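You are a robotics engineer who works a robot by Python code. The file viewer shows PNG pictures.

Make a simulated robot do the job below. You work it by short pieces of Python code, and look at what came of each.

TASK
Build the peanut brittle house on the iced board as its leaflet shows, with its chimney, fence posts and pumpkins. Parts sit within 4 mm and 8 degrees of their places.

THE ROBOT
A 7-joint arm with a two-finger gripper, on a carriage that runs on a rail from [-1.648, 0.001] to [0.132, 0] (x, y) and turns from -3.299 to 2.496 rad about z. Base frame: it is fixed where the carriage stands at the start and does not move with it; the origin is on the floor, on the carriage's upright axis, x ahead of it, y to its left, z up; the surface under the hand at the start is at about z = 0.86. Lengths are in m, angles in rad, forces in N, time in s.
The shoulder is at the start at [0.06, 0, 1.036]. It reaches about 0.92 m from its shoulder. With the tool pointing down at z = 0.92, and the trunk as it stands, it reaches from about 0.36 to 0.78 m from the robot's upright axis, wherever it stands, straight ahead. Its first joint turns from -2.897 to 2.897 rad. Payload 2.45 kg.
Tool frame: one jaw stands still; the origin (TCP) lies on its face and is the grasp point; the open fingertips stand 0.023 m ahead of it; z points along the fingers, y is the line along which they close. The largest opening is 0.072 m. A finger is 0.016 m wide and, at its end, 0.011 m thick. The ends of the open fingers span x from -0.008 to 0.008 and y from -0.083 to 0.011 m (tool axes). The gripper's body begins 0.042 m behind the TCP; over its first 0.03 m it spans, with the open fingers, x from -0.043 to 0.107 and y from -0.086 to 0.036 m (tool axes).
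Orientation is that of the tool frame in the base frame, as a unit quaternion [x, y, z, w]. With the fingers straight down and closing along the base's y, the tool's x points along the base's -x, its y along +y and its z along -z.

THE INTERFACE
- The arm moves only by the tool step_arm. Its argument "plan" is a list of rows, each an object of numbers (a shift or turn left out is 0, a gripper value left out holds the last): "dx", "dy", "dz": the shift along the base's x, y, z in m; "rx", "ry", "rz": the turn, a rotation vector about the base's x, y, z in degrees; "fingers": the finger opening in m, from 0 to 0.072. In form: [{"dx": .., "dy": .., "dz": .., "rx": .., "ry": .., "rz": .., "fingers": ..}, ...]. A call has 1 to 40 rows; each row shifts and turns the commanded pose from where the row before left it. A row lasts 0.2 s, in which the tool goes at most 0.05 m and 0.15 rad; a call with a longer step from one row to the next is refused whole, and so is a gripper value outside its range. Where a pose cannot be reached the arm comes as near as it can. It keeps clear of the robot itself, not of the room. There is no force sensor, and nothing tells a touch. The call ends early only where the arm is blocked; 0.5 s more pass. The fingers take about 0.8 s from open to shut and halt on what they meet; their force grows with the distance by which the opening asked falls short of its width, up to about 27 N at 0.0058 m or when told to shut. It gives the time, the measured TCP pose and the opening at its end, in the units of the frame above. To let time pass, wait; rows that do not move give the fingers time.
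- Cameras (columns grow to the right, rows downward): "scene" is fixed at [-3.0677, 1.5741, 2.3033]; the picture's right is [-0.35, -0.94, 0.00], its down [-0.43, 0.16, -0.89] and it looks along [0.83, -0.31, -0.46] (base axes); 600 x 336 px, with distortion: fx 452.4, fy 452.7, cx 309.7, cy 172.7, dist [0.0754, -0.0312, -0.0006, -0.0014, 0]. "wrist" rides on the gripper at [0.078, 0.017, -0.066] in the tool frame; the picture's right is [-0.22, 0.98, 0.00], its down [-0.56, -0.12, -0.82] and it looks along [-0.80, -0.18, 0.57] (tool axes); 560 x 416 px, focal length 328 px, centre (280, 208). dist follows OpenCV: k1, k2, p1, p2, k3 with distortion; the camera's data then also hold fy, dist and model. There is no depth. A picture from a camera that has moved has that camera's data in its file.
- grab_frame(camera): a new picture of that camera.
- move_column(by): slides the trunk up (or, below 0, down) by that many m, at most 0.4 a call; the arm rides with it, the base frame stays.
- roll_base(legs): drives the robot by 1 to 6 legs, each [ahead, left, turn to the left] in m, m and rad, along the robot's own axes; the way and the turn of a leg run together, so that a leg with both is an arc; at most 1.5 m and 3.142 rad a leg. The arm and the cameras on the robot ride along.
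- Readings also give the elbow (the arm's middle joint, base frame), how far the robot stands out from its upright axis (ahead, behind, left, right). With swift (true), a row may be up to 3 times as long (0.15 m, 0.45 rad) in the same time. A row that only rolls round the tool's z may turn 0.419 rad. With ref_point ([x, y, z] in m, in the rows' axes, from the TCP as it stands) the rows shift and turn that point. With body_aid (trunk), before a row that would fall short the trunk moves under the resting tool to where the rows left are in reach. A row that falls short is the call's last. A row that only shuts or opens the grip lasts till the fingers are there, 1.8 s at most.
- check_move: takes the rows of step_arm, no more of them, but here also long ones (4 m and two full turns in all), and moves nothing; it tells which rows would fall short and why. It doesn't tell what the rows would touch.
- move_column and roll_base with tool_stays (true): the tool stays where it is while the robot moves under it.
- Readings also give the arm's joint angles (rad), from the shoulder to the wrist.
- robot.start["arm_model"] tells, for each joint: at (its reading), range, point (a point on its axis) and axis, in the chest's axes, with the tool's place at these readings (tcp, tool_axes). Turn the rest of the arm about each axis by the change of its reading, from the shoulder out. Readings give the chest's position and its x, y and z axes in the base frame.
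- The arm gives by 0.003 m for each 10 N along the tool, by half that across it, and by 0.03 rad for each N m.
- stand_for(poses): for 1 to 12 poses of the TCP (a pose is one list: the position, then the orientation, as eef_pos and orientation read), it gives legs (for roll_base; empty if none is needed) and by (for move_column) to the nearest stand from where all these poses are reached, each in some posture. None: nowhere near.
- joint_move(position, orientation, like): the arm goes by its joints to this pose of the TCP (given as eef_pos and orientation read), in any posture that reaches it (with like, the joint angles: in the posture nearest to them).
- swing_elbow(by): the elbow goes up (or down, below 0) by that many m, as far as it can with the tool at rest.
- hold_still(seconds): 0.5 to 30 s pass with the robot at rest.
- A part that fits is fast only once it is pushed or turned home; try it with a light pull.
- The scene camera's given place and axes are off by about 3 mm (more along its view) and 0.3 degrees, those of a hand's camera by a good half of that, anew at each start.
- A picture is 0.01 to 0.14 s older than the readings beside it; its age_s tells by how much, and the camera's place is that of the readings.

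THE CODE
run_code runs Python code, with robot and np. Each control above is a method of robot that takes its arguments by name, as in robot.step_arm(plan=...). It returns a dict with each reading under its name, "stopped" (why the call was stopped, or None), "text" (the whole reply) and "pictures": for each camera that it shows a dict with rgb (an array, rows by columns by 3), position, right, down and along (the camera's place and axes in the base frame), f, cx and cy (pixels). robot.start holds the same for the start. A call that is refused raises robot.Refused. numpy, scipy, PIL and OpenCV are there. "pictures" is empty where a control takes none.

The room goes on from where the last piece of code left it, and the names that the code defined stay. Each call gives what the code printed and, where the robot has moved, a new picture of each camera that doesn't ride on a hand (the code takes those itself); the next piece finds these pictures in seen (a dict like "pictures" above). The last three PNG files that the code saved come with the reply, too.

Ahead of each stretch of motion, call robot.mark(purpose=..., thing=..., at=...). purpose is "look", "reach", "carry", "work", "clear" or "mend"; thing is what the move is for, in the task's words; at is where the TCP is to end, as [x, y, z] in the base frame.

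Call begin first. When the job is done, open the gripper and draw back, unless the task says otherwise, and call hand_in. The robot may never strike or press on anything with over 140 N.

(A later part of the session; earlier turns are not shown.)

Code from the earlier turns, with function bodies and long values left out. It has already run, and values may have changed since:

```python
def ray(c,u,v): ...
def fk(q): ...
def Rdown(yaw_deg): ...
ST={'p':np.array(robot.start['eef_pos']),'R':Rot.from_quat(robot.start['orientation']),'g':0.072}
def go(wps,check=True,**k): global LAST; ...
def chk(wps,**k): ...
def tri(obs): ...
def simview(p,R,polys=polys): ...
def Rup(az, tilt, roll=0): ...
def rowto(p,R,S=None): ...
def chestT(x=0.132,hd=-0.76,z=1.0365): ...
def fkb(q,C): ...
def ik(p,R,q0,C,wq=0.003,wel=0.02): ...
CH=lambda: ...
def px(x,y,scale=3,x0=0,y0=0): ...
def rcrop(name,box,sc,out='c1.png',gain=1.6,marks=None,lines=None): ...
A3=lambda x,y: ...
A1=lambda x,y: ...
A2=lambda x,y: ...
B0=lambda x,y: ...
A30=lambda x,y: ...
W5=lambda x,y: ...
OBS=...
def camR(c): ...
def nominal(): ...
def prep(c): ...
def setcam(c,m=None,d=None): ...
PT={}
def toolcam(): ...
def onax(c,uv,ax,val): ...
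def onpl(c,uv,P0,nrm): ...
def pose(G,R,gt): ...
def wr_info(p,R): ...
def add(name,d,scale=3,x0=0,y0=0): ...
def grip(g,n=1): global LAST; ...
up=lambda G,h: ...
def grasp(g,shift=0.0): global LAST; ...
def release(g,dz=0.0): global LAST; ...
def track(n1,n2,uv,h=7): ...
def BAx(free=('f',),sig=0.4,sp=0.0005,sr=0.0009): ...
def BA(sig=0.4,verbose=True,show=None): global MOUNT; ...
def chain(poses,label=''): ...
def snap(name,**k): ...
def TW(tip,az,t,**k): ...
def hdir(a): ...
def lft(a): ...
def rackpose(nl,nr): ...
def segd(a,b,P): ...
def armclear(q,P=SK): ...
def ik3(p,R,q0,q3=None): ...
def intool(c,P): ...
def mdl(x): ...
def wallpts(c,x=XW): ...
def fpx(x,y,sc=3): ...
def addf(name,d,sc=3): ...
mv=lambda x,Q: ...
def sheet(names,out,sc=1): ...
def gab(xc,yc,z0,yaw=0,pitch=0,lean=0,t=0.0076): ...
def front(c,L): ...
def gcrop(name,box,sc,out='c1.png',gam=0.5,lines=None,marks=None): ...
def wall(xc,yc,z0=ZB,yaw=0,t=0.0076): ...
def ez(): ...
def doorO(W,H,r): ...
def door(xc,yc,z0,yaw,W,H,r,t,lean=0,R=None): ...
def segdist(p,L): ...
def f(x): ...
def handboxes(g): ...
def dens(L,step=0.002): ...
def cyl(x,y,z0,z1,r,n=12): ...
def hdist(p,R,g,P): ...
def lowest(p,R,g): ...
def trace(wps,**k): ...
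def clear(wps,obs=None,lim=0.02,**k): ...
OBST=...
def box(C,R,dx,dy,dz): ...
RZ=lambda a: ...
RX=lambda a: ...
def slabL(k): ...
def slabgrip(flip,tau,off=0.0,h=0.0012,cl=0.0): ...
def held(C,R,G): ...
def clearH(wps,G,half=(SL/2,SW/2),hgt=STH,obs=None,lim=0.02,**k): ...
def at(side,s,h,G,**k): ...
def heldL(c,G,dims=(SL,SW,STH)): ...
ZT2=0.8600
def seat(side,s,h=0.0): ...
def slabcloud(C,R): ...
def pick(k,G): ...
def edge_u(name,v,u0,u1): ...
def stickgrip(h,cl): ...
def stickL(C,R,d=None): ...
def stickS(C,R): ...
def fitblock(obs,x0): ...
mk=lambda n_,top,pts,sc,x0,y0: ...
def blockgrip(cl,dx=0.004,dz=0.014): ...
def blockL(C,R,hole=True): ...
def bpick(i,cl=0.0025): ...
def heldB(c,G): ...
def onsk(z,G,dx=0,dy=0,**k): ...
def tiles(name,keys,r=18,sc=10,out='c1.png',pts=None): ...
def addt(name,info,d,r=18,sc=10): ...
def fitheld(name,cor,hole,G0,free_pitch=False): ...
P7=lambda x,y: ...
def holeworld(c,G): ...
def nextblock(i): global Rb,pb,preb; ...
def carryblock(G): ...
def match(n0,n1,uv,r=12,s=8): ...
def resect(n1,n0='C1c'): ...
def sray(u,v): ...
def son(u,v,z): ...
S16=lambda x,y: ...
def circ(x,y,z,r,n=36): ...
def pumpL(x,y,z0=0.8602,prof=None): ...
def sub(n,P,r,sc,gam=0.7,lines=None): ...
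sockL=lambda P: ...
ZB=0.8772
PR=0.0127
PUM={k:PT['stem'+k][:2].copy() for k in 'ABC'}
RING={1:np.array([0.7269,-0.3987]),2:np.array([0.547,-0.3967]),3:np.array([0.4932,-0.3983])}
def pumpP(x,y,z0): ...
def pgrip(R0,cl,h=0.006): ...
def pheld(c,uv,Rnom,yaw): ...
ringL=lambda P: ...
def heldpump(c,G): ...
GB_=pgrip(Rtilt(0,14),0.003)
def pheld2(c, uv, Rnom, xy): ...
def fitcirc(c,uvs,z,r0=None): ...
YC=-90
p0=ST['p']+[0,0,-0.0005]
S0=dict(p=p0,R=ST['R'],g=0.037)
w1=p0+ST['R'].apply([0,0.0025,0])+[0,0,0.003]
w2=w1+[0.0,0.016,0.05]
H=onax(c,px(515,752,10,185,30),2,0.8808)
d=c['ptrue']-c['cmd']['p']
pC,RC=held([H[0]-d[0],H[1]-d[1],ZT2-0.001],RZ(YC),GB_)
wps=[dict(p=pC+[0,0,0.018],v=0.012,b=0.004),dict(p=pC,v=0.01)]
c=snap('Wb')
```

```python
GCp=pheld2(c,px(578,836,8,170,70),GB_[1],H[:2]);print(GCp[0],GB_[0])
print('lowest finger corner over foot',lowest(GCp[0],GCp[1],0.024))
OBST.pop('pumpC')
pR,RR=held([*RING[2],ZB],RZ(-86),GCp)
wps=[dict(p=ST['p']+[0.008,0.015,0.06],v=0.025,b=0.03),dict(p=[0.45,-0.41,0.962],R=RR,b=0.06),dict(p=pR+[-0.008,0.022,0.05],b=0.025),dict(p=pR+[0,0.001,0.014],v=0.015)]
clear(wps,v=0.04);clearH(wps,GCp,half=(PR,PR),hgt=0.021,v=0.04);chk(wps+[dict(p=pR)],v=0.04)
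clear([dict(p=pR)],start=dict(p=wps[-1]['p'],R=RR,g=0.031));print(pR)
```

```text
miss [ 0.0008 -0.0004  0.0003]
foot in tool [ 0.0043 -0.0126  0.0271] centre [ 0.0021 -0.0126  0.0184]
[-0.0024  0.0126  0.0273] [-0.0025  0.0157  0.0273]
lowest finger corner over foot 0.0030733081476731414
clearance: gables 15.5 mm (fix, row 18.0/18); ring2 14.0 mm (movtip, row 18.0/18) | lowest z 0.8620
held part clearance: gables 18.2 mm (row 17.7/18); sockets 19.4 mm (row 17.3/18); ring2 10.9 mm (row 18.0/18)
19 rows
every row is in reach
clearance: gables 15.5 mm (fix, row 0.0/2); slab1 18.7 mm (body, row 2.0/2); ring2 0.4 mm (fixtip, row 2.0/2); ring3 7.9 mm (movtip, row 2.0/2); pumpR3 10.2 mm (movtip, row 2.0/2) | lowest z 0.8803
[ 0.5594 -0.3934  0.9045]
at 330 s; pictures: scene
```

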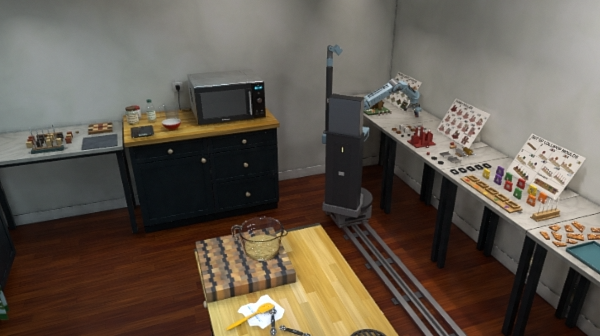

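```python
robot.mark(purpose='carry',thing='third pumpkin',at=[float(v) for v in pR])
go(wps,v=0.04)
ringL=lambda P:[circ(P[0],P[1],0.881,0.0135),circ(P[0],P[1],0.881,0.0168)]
c=snap('Wc',lines=ringL(RING[2])+ringL(RING[3])+pumpL(*RING[3],z0=ZB)[-2:]);print(heldpump(c,GCp),c['ptrue']-c['cmd']['p'])
gcrop('Wc',(170,50,310,190),8,'c1.png',gam=0.7)
```

```text
t 334.0 pos [0.558, -0.3903, 0.9193] err mm [-1.4  2.1  0.8] deg [-0.05 -0.26 -0.13] gap 0.0236 q [0.14, 0.658, 0.293, 1.892, -0.888, 0.646, 1.279] chest z 1.0356 stopped None
[ 0.5466 -0.3942  0.8922] [-0.0005  0.0015  0.0011]
at 334 s; pictures: scene, Wc.png, c1.png
```

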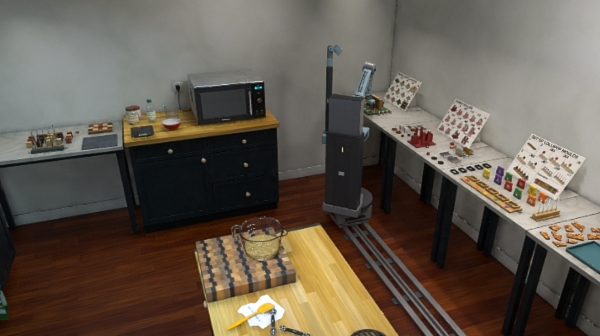

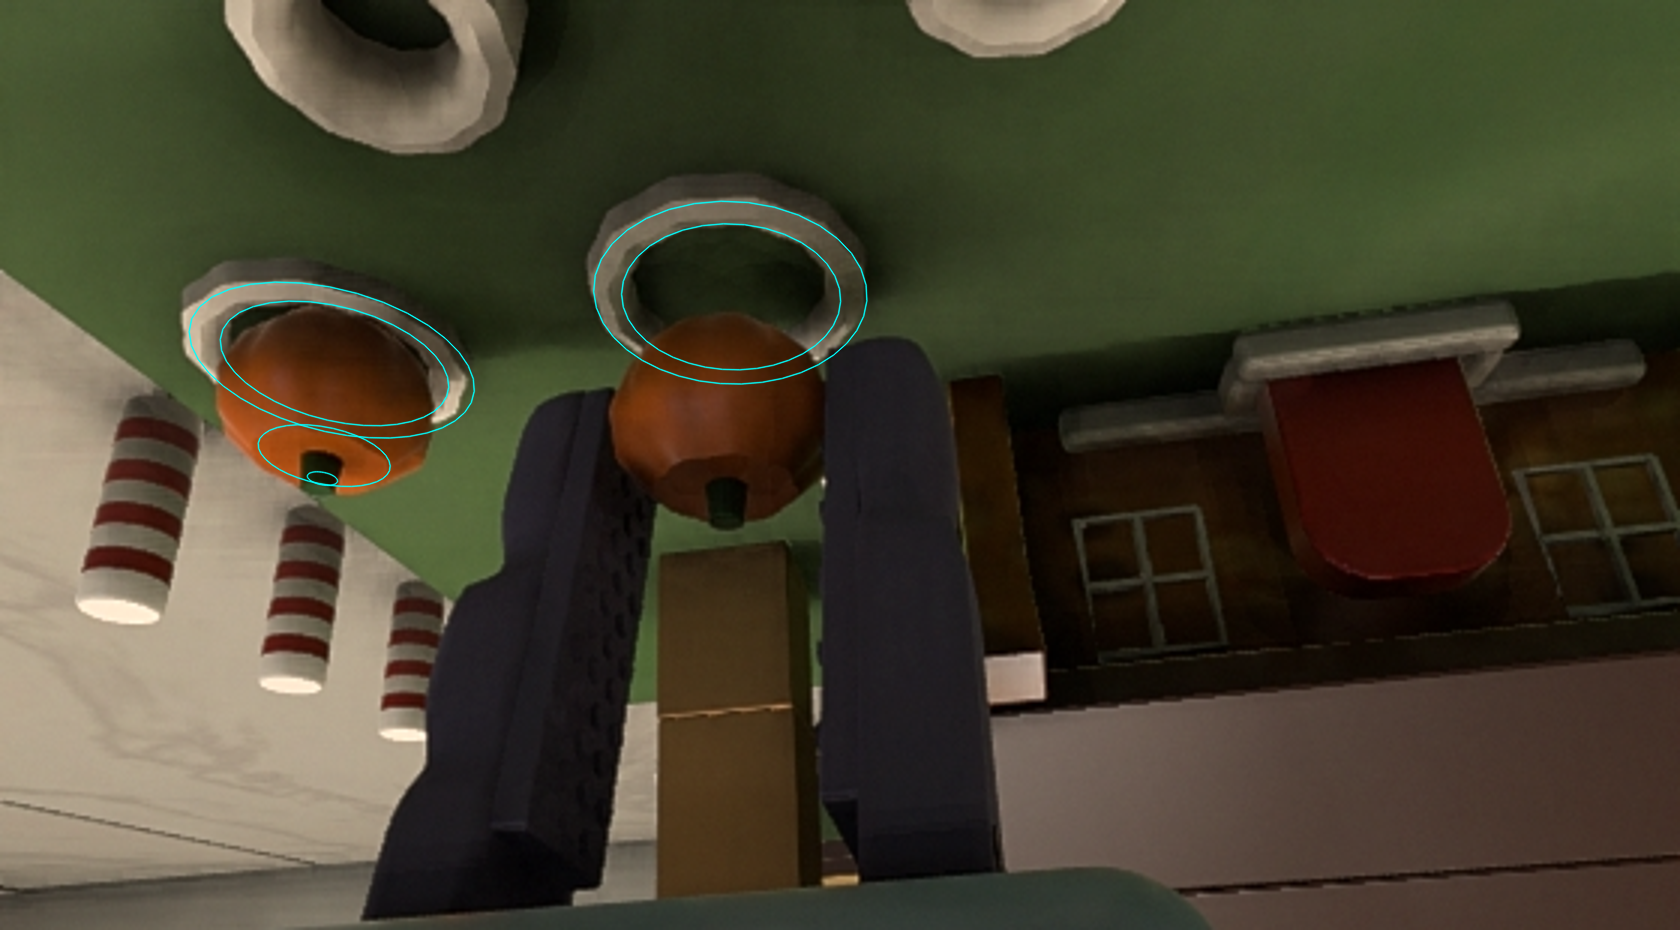

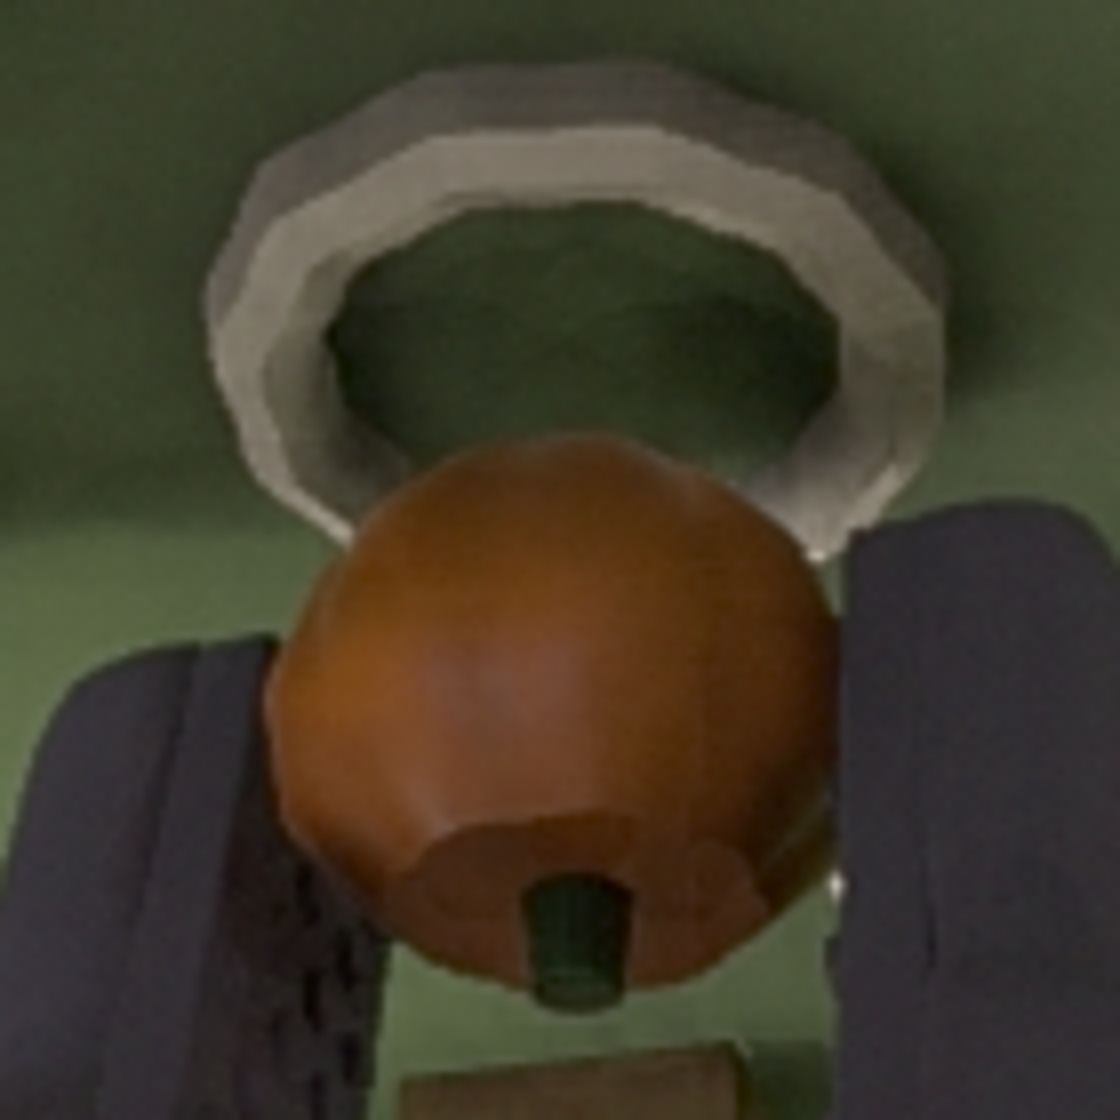

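```python
p0=ST['p'].copy()
go([dict(p=p0+[0.0,-0.0021,-0.007],v=0.007,b=0.003),dict(p=p0+[0.0,-0.0021,-0.0137],v=0.006)]);print(ez())
c=snap('Wd',lines=ringL(RING[2]));print(heldpump(c,GCp),c['ptrue']-c['cmd']['p'])
# post tops
for k,P in (('K3',(0.438,-0.470,0.897)),('K4',(0.438,-0.428,0.897))): PT.setdefault(k,np.array(P))
add('Uc',{'K4':(1045,742),'K3':(1340,709)});add('Ud',{'K4':(1044,810),'K3':(1359,778)});add('Wc',{'K4':(118,609),'K3':(291,685),'K2':(404,735)});add('C3c',{'K4':(696,851),'K2':(1031,817),'K1':(1216,804)})
for k in ('K1','K2','K3','K4'): print(k,tri(OBS[k]))
```

```text
t 334.9 pos [0.5574, -0.3932, 0.9065] err mm [-2.   1.3  1.7] deg [-0.06 -0.08  0.01] gap 0.0236 q [0.126, 0.681, 0.272, 1.895, -0.901, 0.616, 1.307] chest z 1.0357 stopped None
[-1.9791  1.3143  1.6745]
[ 0.5455 -0.3964  0.8793] [-0.0015  0.0015  0.0018]
K1 (array([ 0.4373, -0.5507,  0.897 ]), array([-0.6, -0.2,  0.2, -0. ,  0.1,  0. ,  0.4,  0.1, -0.2, -0.2, -0.3,  0.5, -0.4, -0.2,  0.4,  0.4,  0.3, -0.1,  0.1,  0.3,  0.2,  0. ,  0.1,
        0.1,  0.1,  0.4]))
K2 (array([ 0.4385, -0.5105,  0.8972]), array([-0.1,  0.4,  0.5,  0. , -0. , -0. , -0. ,  0.1, -0.7,  0.2,  0.5,  0.4, -0.3, -0.1, -0.3, -0.4,  1. , -0.1,  0.1, -0.2]))
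K3 (array([ 0.4374, -0.4707,  0.8965]), array([-0.8, -0.6,  0.7,  1.2,  0.6, -0.7]))
K4 (array([ 0.4364, -0.4295,  0.8962]), array([-0.6, -0.5,  0.2,  1.2,  0.9, -0.6,  0.1,  0.6]))
at 335 s; pictures: scene, Wd.png
```

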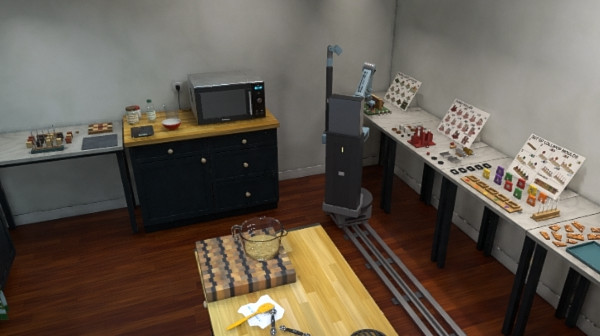

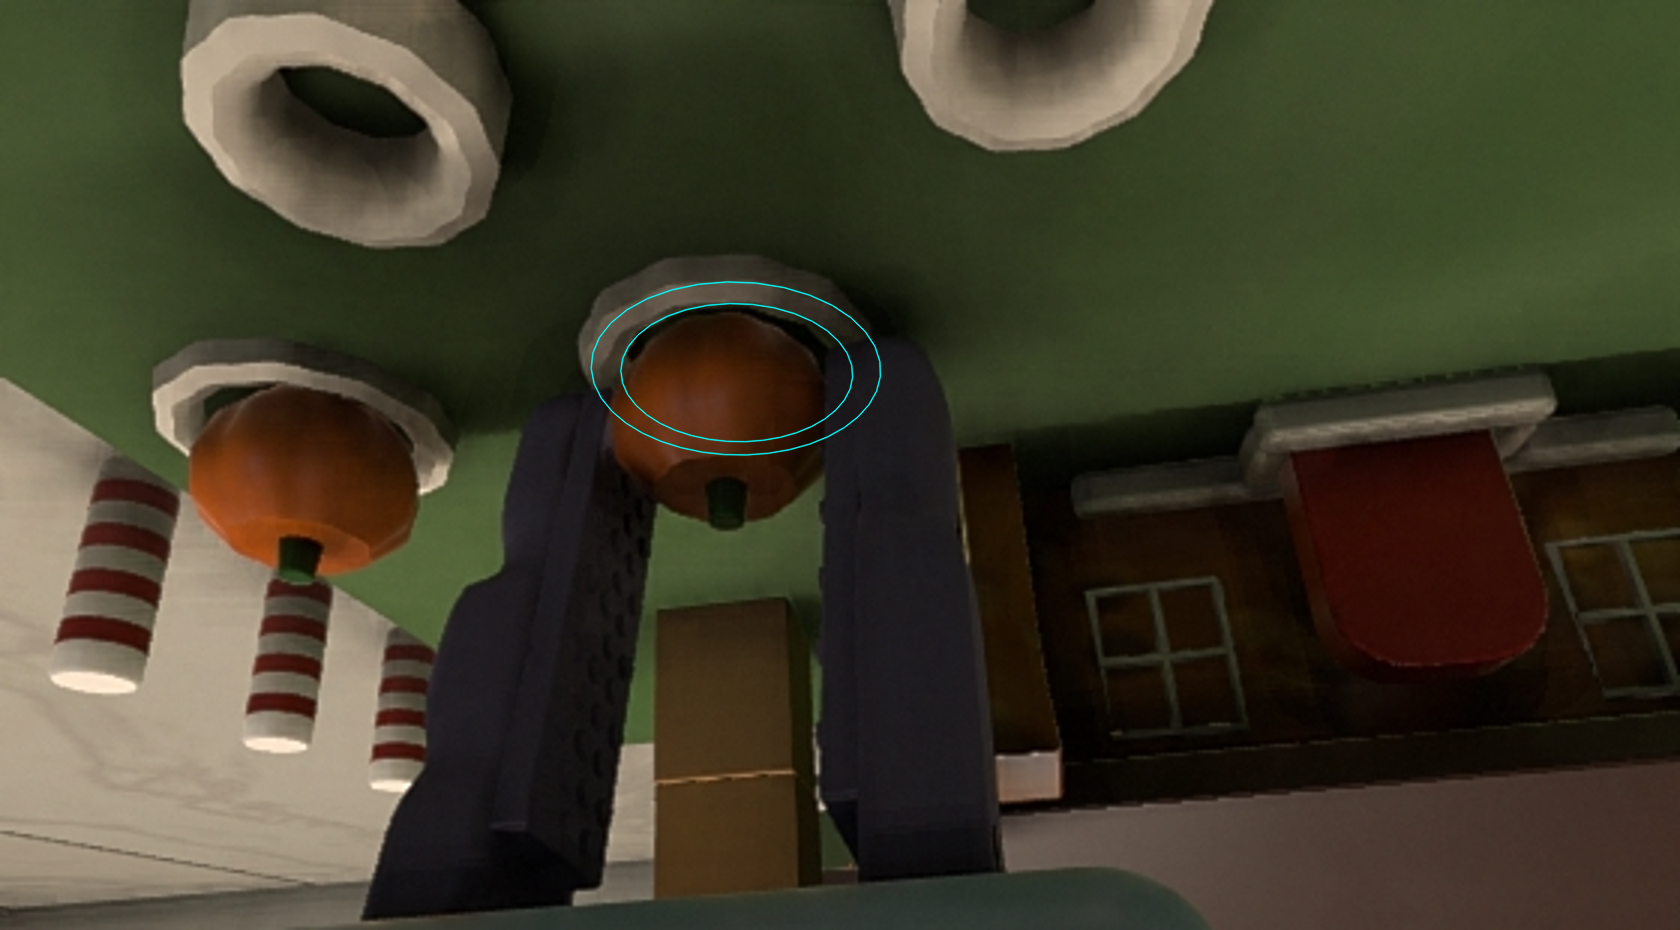

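```python
OBST['pumpR2']=pumpP(*RING[2],ZB)
POST={1:np.array([0.4373,-0.5507]),2:np.array([0.4385,-0.5105]),3:np.array([0.4376,-0.4707]),4:np.array([0.4367,-0.4295])}
SOCK={i:PT['sock%d'%i][:2].copy() for i in (1,2,3,4)}
OBST.pop('posts',None)
KR=0.0058;KH=0.0368;KT=0.897
for k,P in POST.items(): OBST['post%d'%k]=cyl(*P,0.861,KT,KR)
postL=lambda x,y,z0=0.8602:[circ(x,y,z0,KR),circ(x,y,z0+KH,KR)]
RV=Rdown(-90)
def kpick(xy,cl=0.003): return np.array([xy[0]+KR+cl,xy[1],0.8805+0.023])
pK=kpick(POST[4])
p0=ST['p']+[0,0,-0.0005];S0=dict(p=p0,R=ST['R'],g=0.032)
w1=p0+ST['R'].apply([0,0.0025,0])+[0,0,0.003];w2=w1+[-0.002,0.014,0.042]
wps=[dict(p=w1,v=0.006,b=0.002),dict(p=w2,v=0.025,b=0.02),dict(p=pK+[0.015,0.01,0.052],R=RV,g=0.022,b=0.02),dict(p=pK+[0,0,0.024],v=0.015)]
clear(wps,start=S0,v=0.035);clear([dict(p=pK)],start=dict(p=wps[-1]['p'],R=RV,g=0.022))
r=chk(wps+[dict(p=pK)],v=0.035)
```

```text
clearance: gables 16.2 mm (fix, row 1.0/9); slab1 17.9 mm (body, row 0.0/9); ring2 -0.1 mm (fixtip, row 0.0/9); ring3 6.8 mm (movtip, row 0.0/9); pumpR3 9.1 mm (movtip, row 0.0/9); pumpR2 -0.2 mm (fixtip, row 0.0/9); post4 8.1 mm (fixtip, row 9.0/9) | lowest z 0.8801
clearance: board 3.5 mm (fixtip, row 3.0/3); post4 3.0 mm (fixtip, row 1.3/3) | lowest z 0.8805
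10 rows
every row is in reach
at 335 s; pictures: scene
```

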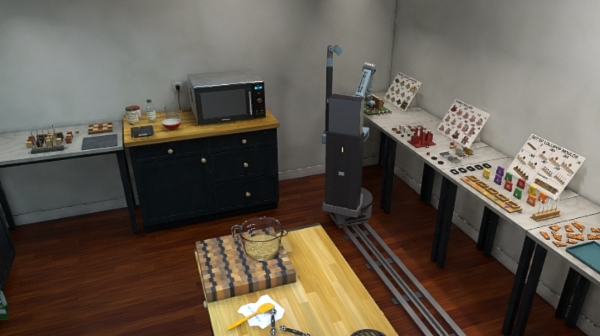

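```python
robot.mark(purpose='clear',thing='third pumpkin',at=[float(v) for v in w2])
release(0.032,-0.0005)
c=snap('We',save=False);gcrop('We',(150,50,310,190),6,'c2.png',gam=0.7)
robot.mark(purpose='reach',thing='first fence post',at=[float(v) for v in pK])
go(wps,v=0.035)
c=snap('Xa',lines=sum([postL(*P) for P in POST.values()],[]))
gcrop('Xa',(195,50,295,150),10,'c1.png',gam=0.8)
```

```text
t 335.7 pos [0.5578, -0.393, 0.9064] err mm [-1.6  1.5  2.1] deg [-0.06 -0.08  0.01] gap 0.0314 q [0.126, 0.681, 0.274, 1.894, -0.901, 0.616, 1.306] chest z 1.0356 stopped None
t 337.9 pos [0.4453, -0.4279, 0.9282] err mm [-0.2  1.6  0.7] deg [ 0.24 -0.08  0.16] gap 0.0217 q [0.557, 0.634, 0.471, 1.946, -0.648, 0.775, 0.81] chest z 1.0368 stopped None
at 338 s; pictures: scene, c2.png, Xa.png, c1.png
```

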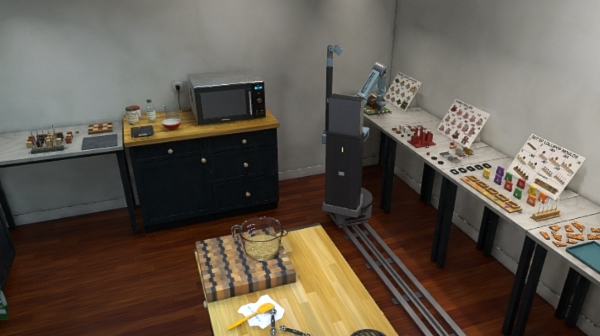

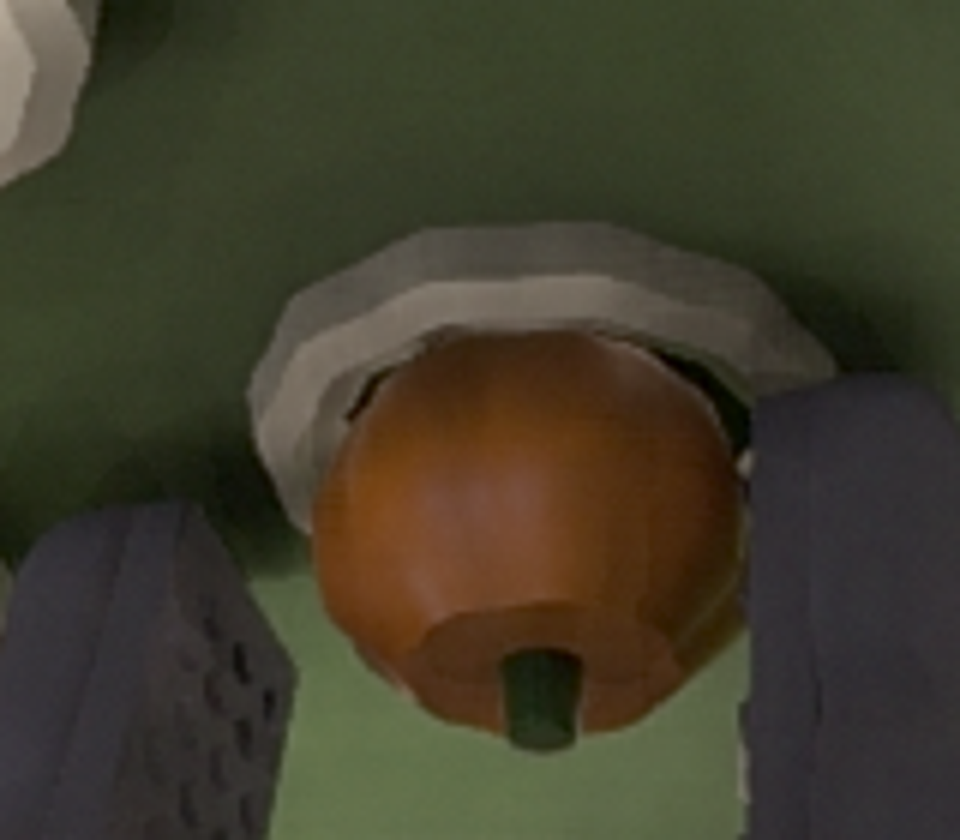

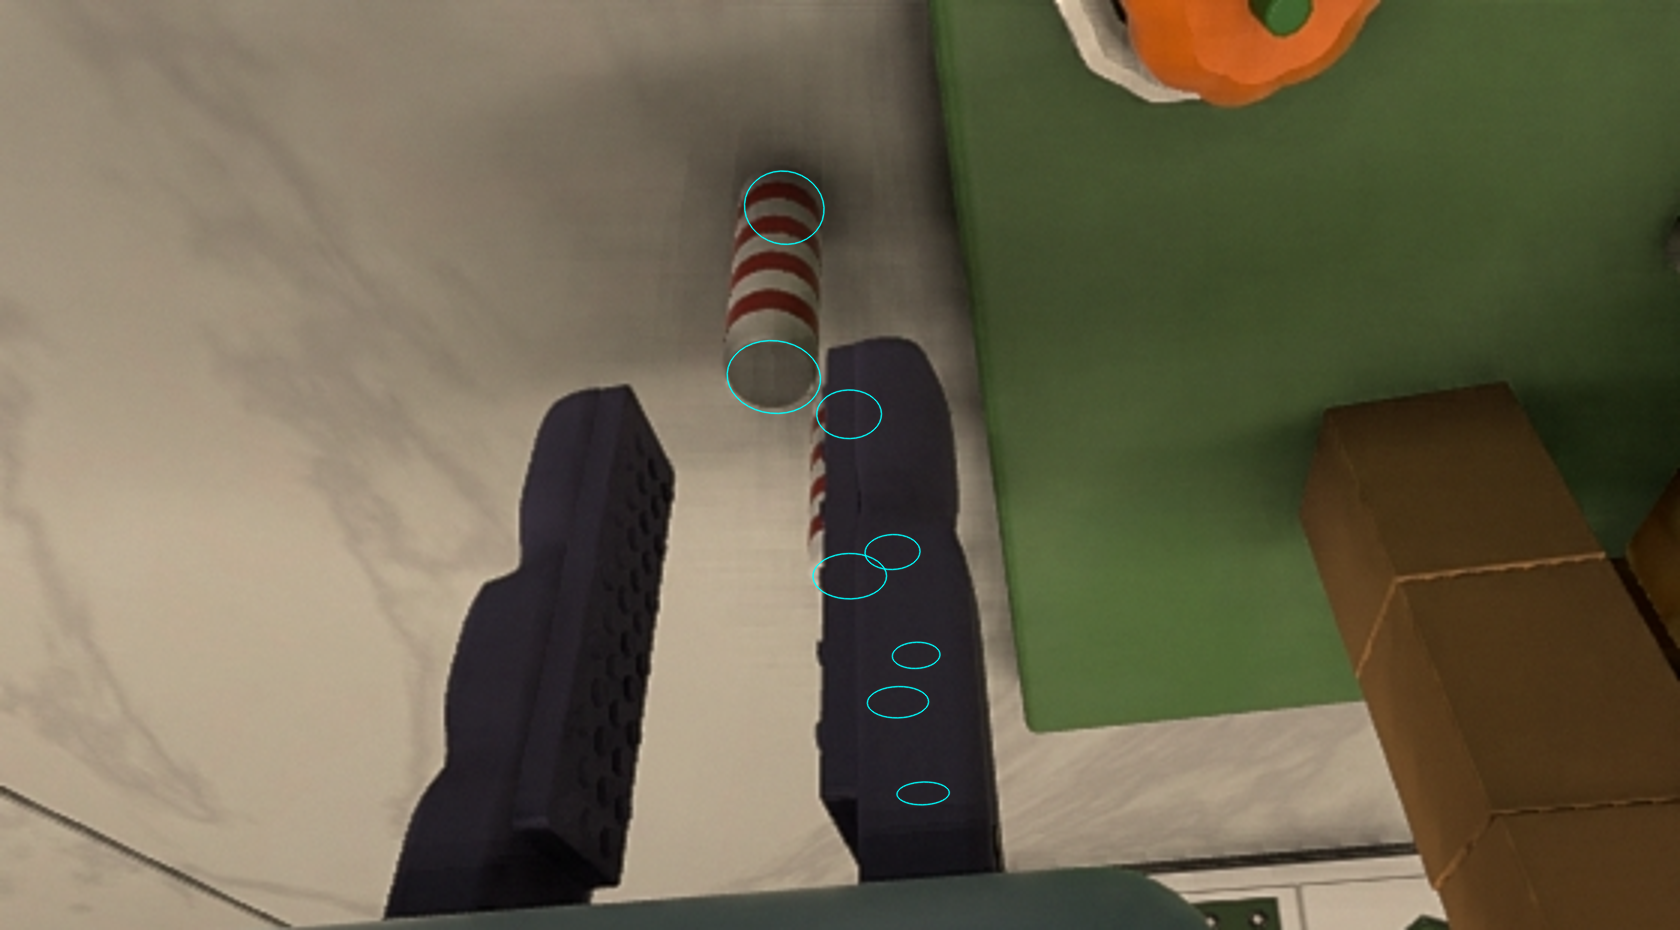

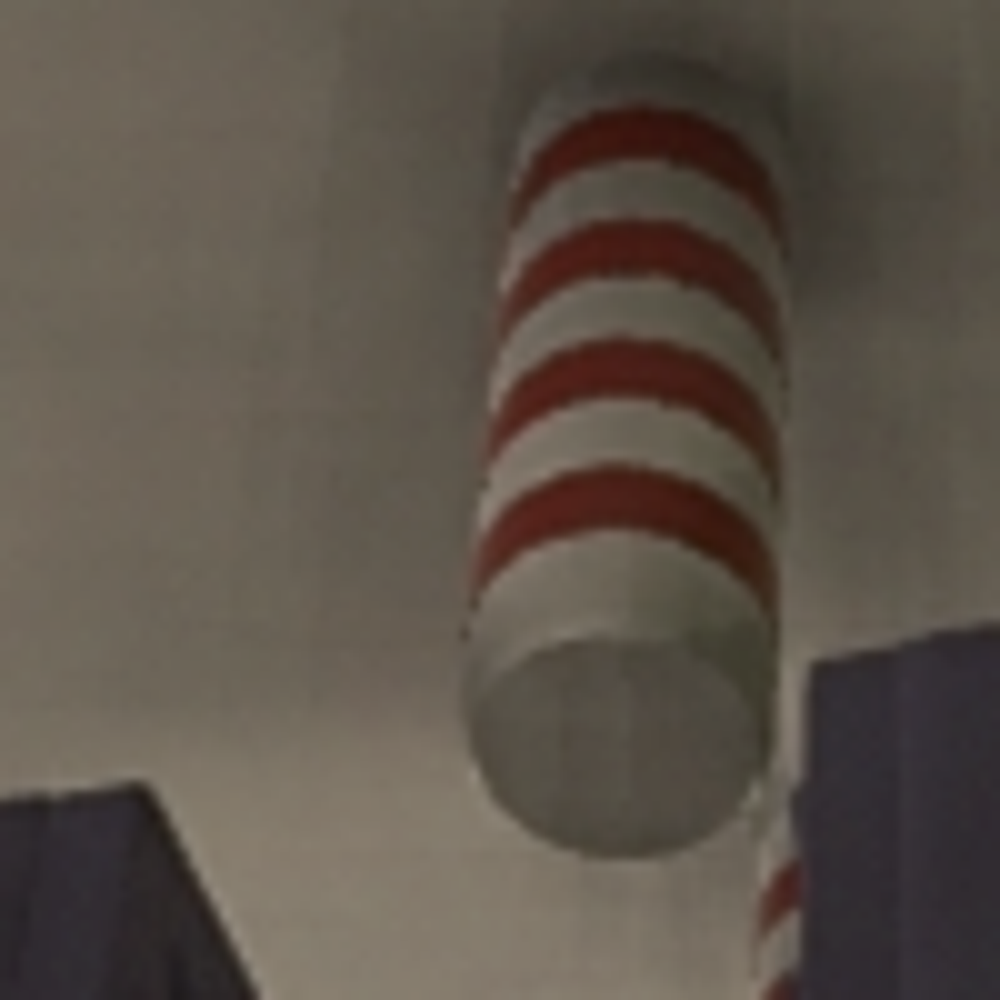

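```python
H=onax(c,px(618,748,10,195,50),2,KT); d=c['ptrue']-c['cmd']['p']; print(H,d,POST[4])
pK=kpick(H[:2]-d[:2]);print(pK)
wps=[dict(p=pK+[0,0,0.019],v=0.008,b=0.003),dict(p=pK,v=0.009)]
clear(wps)
go(wps);print(ez())
grasp(0.005,0.0028)
c=snap('Xb');gcrop('Xb',(195,70,305,210),8,'c1.png',gam=0.8)
```

```text
[ 0.4365 -0.4288  0.897 ] [-0.0004  0.0016  0.0005] [ 0.4367 -0.4295]
[ 0.4457 -0.4304  0.9035]
clearance: board 3.5 mm (fixtip, row 4.0/4); post4 3.1 mm (fixtip, row 1.7/4) | lowest z 0.8805
t 339.1 pos [0.446, -0.43, 0.9051] err mm [0.3 0.4 1.6] deg [0.16 0.   0.16] gap 0.0217 q [0.532, 0.677, 0.44, 1.951, -0.66, 0.717, 0.85] chest z 1.0368 stopped None
[0.342  0.3935 1.6   ]
t 344.4 pos [0.4413, -0.4298, 0.9047] err mm [-1.6  0.6  1.2] deg [0.16 0.   0.16] gap 0.0107 q [0.538, 0.674, 0.438, 1.958, -0.658, 0.712, 0.846] chest z 1.0368 stopped None
at 344 s; pictures: scene, Xb.png, c1.png
```

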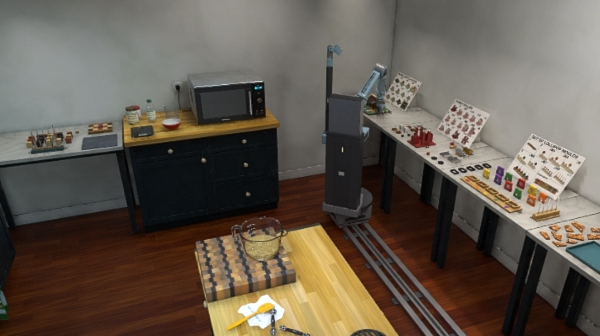

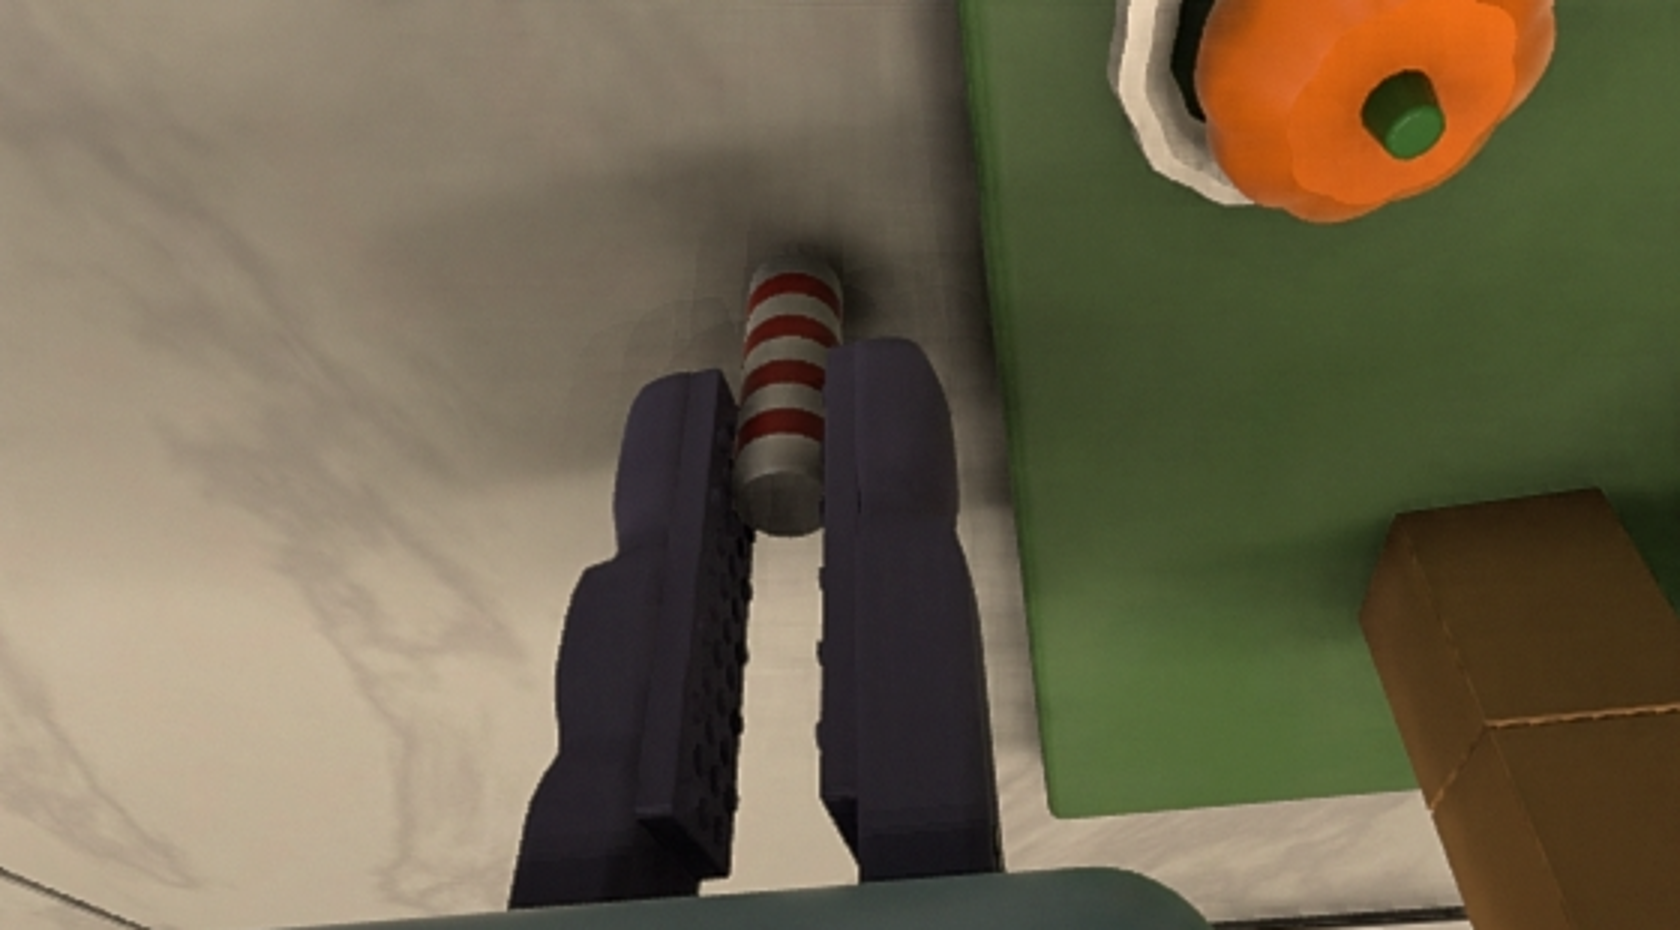

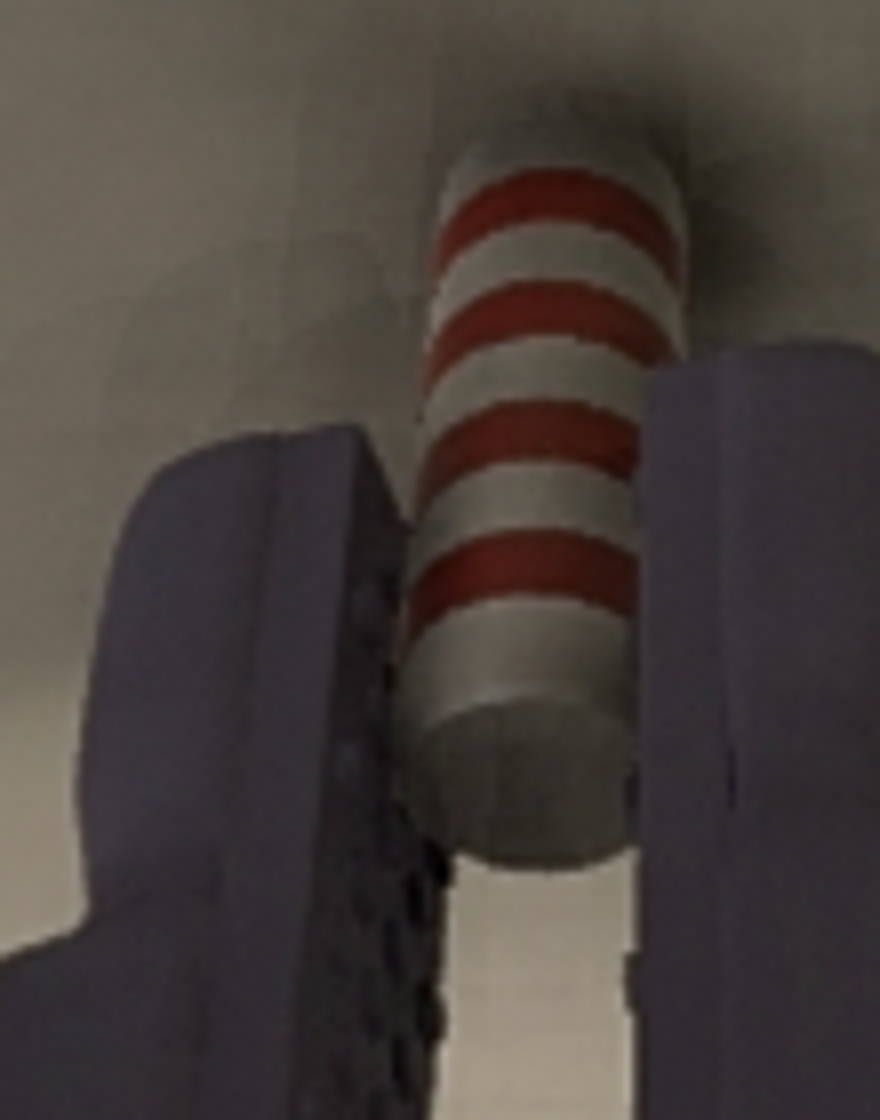

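```python
def kheld(c,uv,xy):
    o=np.array(c['position']);dd=ray(c,*uv);dd=dd/np.linalg.norm(dd);X=np.r_[xy,KT];H=o+dd*((X-o)@dd);print('miss',H-X)
    foot=H-[0,0,KH];t=intool(c,foot);print('foot in tool',t)
    return (-RV.apply(t),RV)
def heldpostL(c,G):
    C,Rs=holeworld(c,G);return [C+Rs.apply(L) for L in postL(0,0,0)]
GK=kheld(c,px(530,783,8,195,70),H[:2]);print(GK[0])
gcrop('Xb',(195,70,305,210),8,'c1.png',gam=0.8,lines=heldpostL(c,GK))
OBST.pop('post4')
ZB=0.8778
def tosock(i,G,via):
    pS=np.r_[SOCK[i],ZB]+G[0]
    return pS,[dict(p=ST['p']+[0.002,0.003,0.06],v=0.025,b=0.02)]+[dict(p=v_,b=0.04) for v_ in via]+[dict(p=pS+[-0.004,0,0.04],b=0.015),dict(p=pS+[0,0,0.012],v=0.014)]
pS,wps=tosock(1,GK,[[0.51,-0.36,0.97]])
clear(wps,v=0.04);clearH(wps,GK,half=(KR,KR),hgt=KH,v=0.04);chk(wps+[dict(p=pS)],v=0.04)
clear([dict(p=pS)],start=dict(p=wps[-1]['p'],R=RV,g=0.022));print(pS)
```

```text
miss [-0.     -0.0005  0.0006]
foot in tool [ 0.0006 -0.0057  0.0443]
[ 0.0057 -0.0006  0.0443]
clearance: board 3.9 mm (fixtip, row 0.0/14) | lowest z 0.8805
held part clearance: sockets 5.5 mm (row 14.0/14); board 13.4 mm (row 1.3/14)
15 rows
every row is in reach
clearance: sockets 13.1 mm (fixtip, row 2.0/2) | lowest z 0.8991
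[ 0.7427 -0.3546  0.9221]
at 344 s; pictures: scene, c1.png
```

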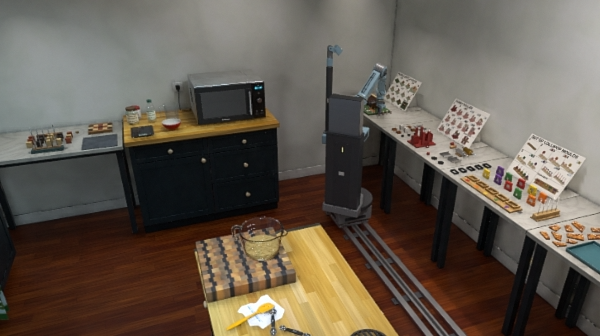

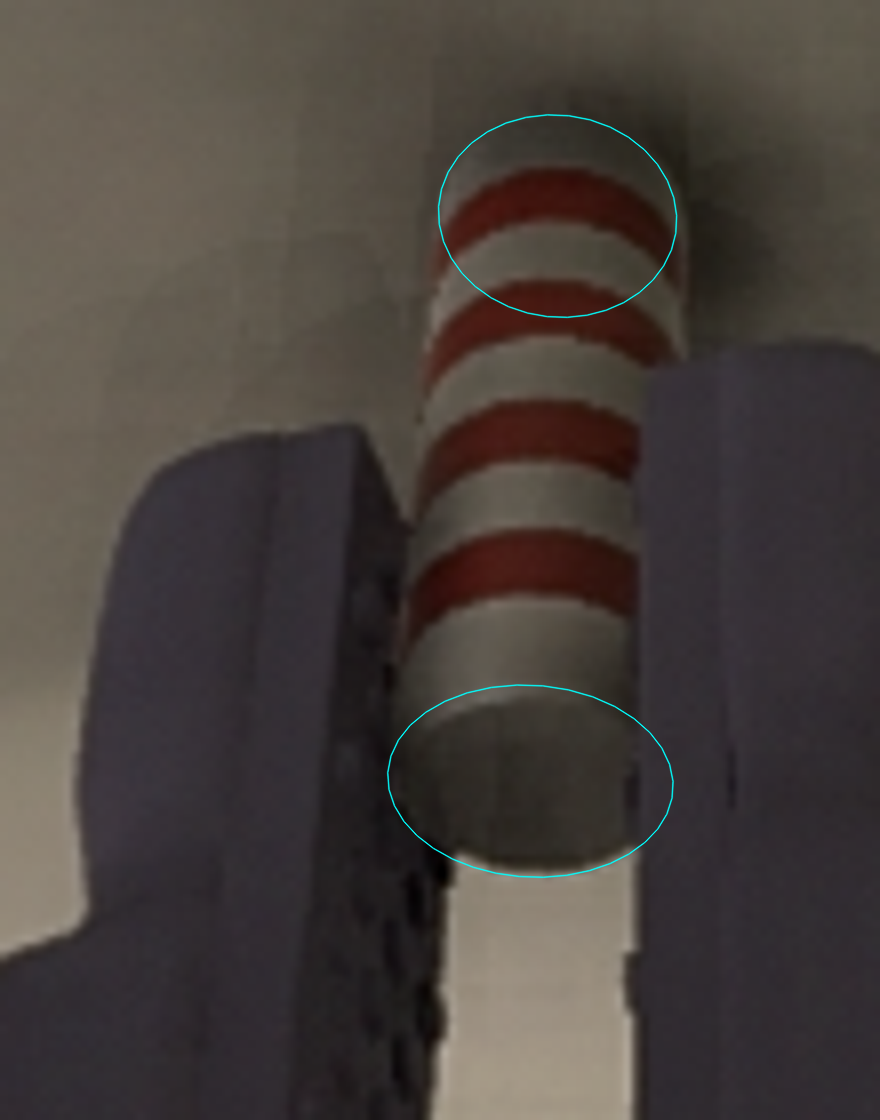

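```python
sockL=lambda P:[circ(P[0],P[1],0.8858,0.0112),circ(P[0],P[1],0.8858,0.0092)]
robot.mark(purpose='carry',thing='first fence post',at=[float(v) for v in pS])
go(wps,v=0.04)
c=snap('Xc',lines=sockL(SOCK[1])+sockL(SOCK[2]));print(heldpump(c,GK),c['ptrue']-c['cmd']['p'])
gcrop('Xc',(205,50,325,190),8,'c1.png',gam=0.8)
```

```text
t 347.6 pos [0.742, -0.3537, 0.9343] err mm [-0.7  0.9  0.2] deg [0.16 0.   0.16] gap 0.0107 q [-0.035, 0.976, 0.443, 1.161, -0.766, 1.283, 0.955] chest z 1.0363 stopped None
[ 0.7365 -0.3533  0.8902] [-0.0005  0.0006  0.0004]
at 348 s; pictures: scene, Xc.png, c1.png
```

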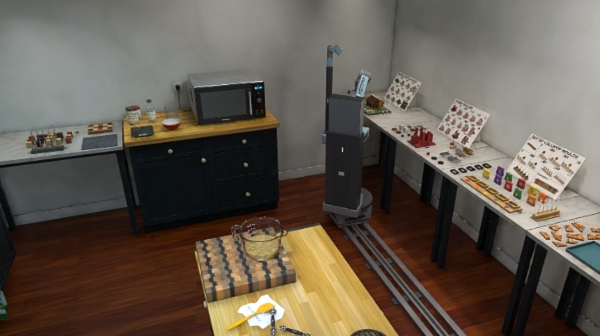

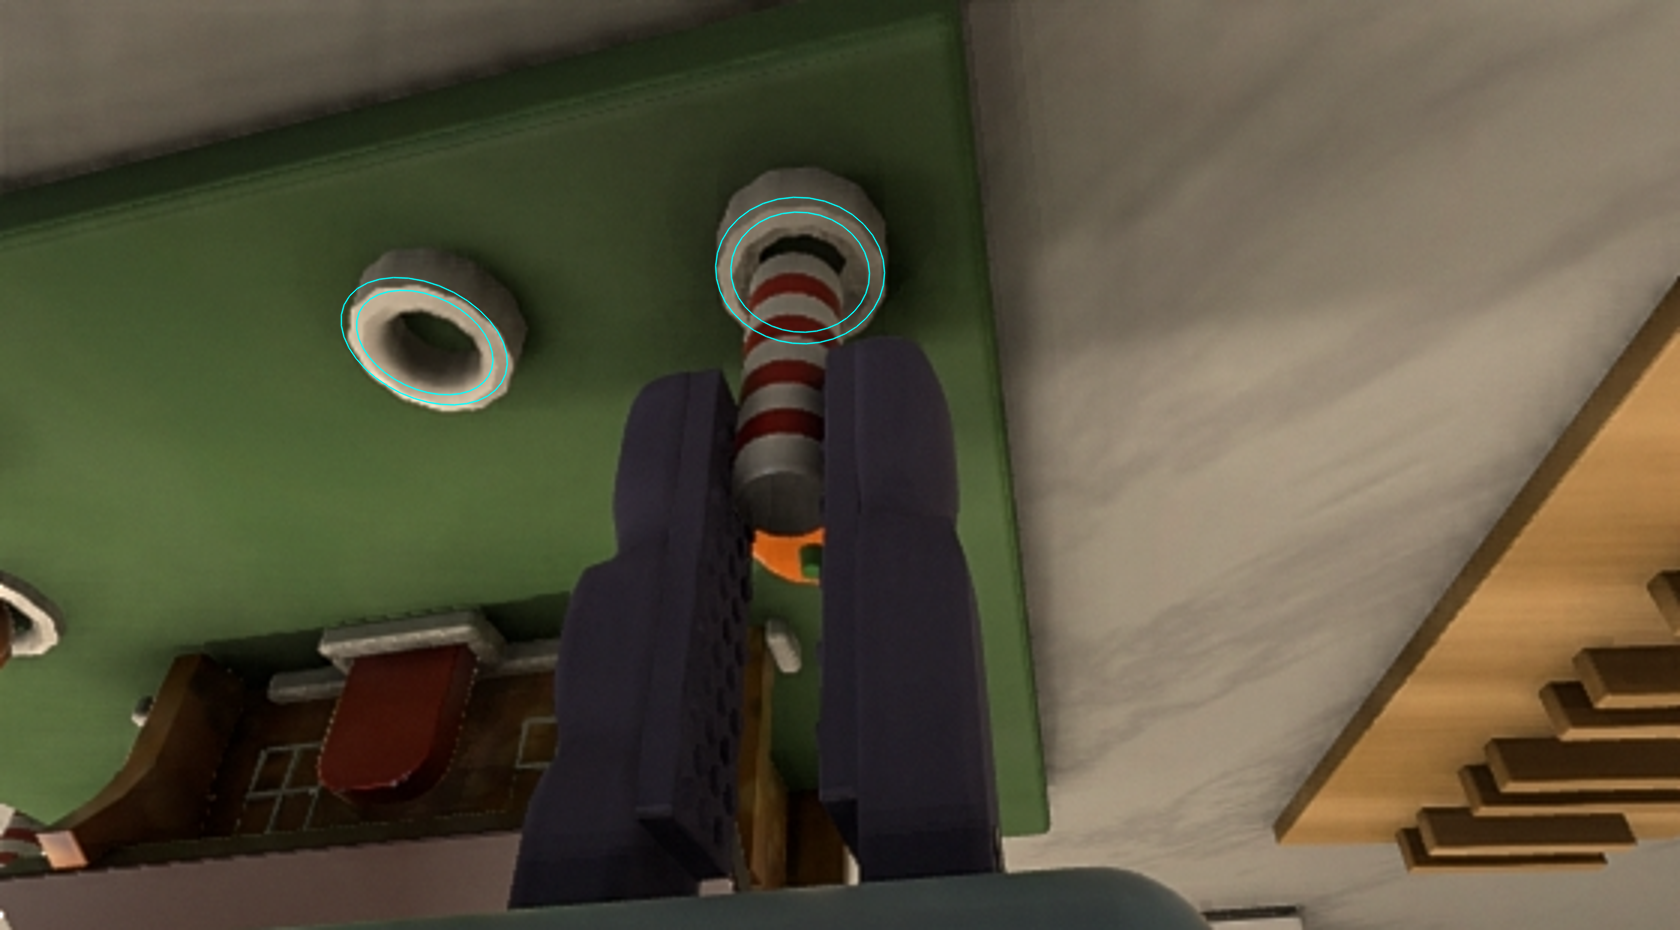

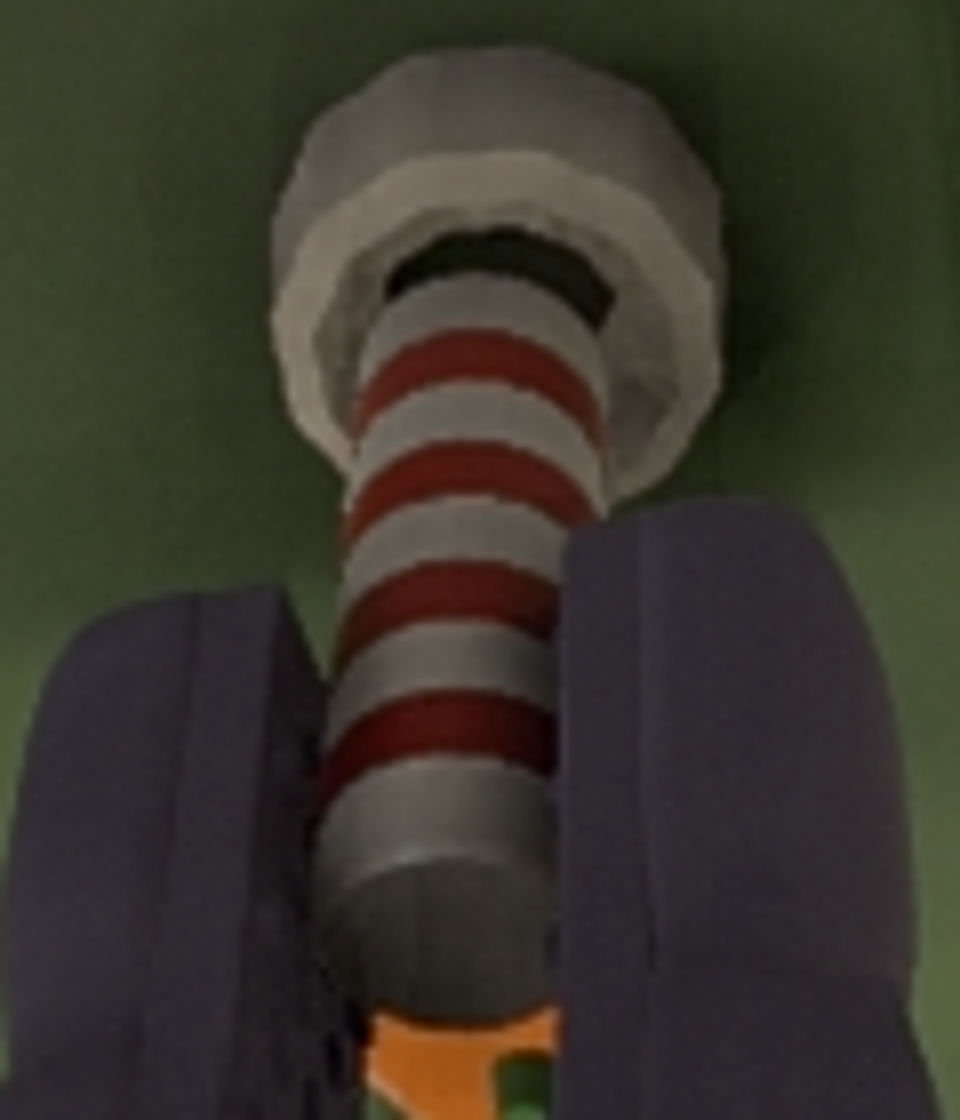

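```python
U=[px(x,y,8,205,50) for x,y in ((272,335),(295,420),(305,245),(375,180),(460,153),(545,152),(645,205),(710,290),(722,378),(672,468))]
for z in (0.885,0.8858,0.8866,0.8874): print(z,fitcirc(c,U,z))
U=[px(x,y,8,205,50) for x,y in ((275,215),(310,135),(400,65),(470,47),(545,48),(650,100),(718,190))]
for z in (0.877,0.878): print(z,fitcirc(c,U,z))
gcrop('Xc',(205,50,325,190),8,'c1.png',gam=0.8,lines=heldpostL(c,GK))
```

```text
0.885 (array([ 0.7368, -0.3559,  0.0113]), array([ 0.1,  0. , -0.1, -0.1, -0. ,  0.2, -0.1, -0. ,  0.1, -0.1]))
0.8858 (array([ 0.737 , -0.3554,  0.0112]), array([ 0.1,  0. , -0.1, -0.1, -0. ,  0.2, -0.1, -0. ,  0.1, -0.1]))
0.8866 (array([ 0.7371, -0.3548,  0.0112]), array([ 0.1,  0. , -0.1, -0.1, -0. ,  0.2, -0.1, -0. ,  0.1, -0.1]))
0.8874 (array([ 0.7373, -0.3543,  0.0111]), array([ 0.1,  0. , -0.1, -0.1, -0. ,  0.2, -0.1, -0. ,  0.1, -0.1]))
0.877 (array([ 0.7368, -0.3559,  0.0119]), array([ 0. , -0. , -0. , -0. ,  0.1, -0.1, -0. ]))
0.878 (array([ 0.737 , -0.3553,  0.0118]), array([ 0. , -0. , -0. , -0. ,  0.1, -0.1, -0. ]))
at 348 s; pictures: c1.png
```

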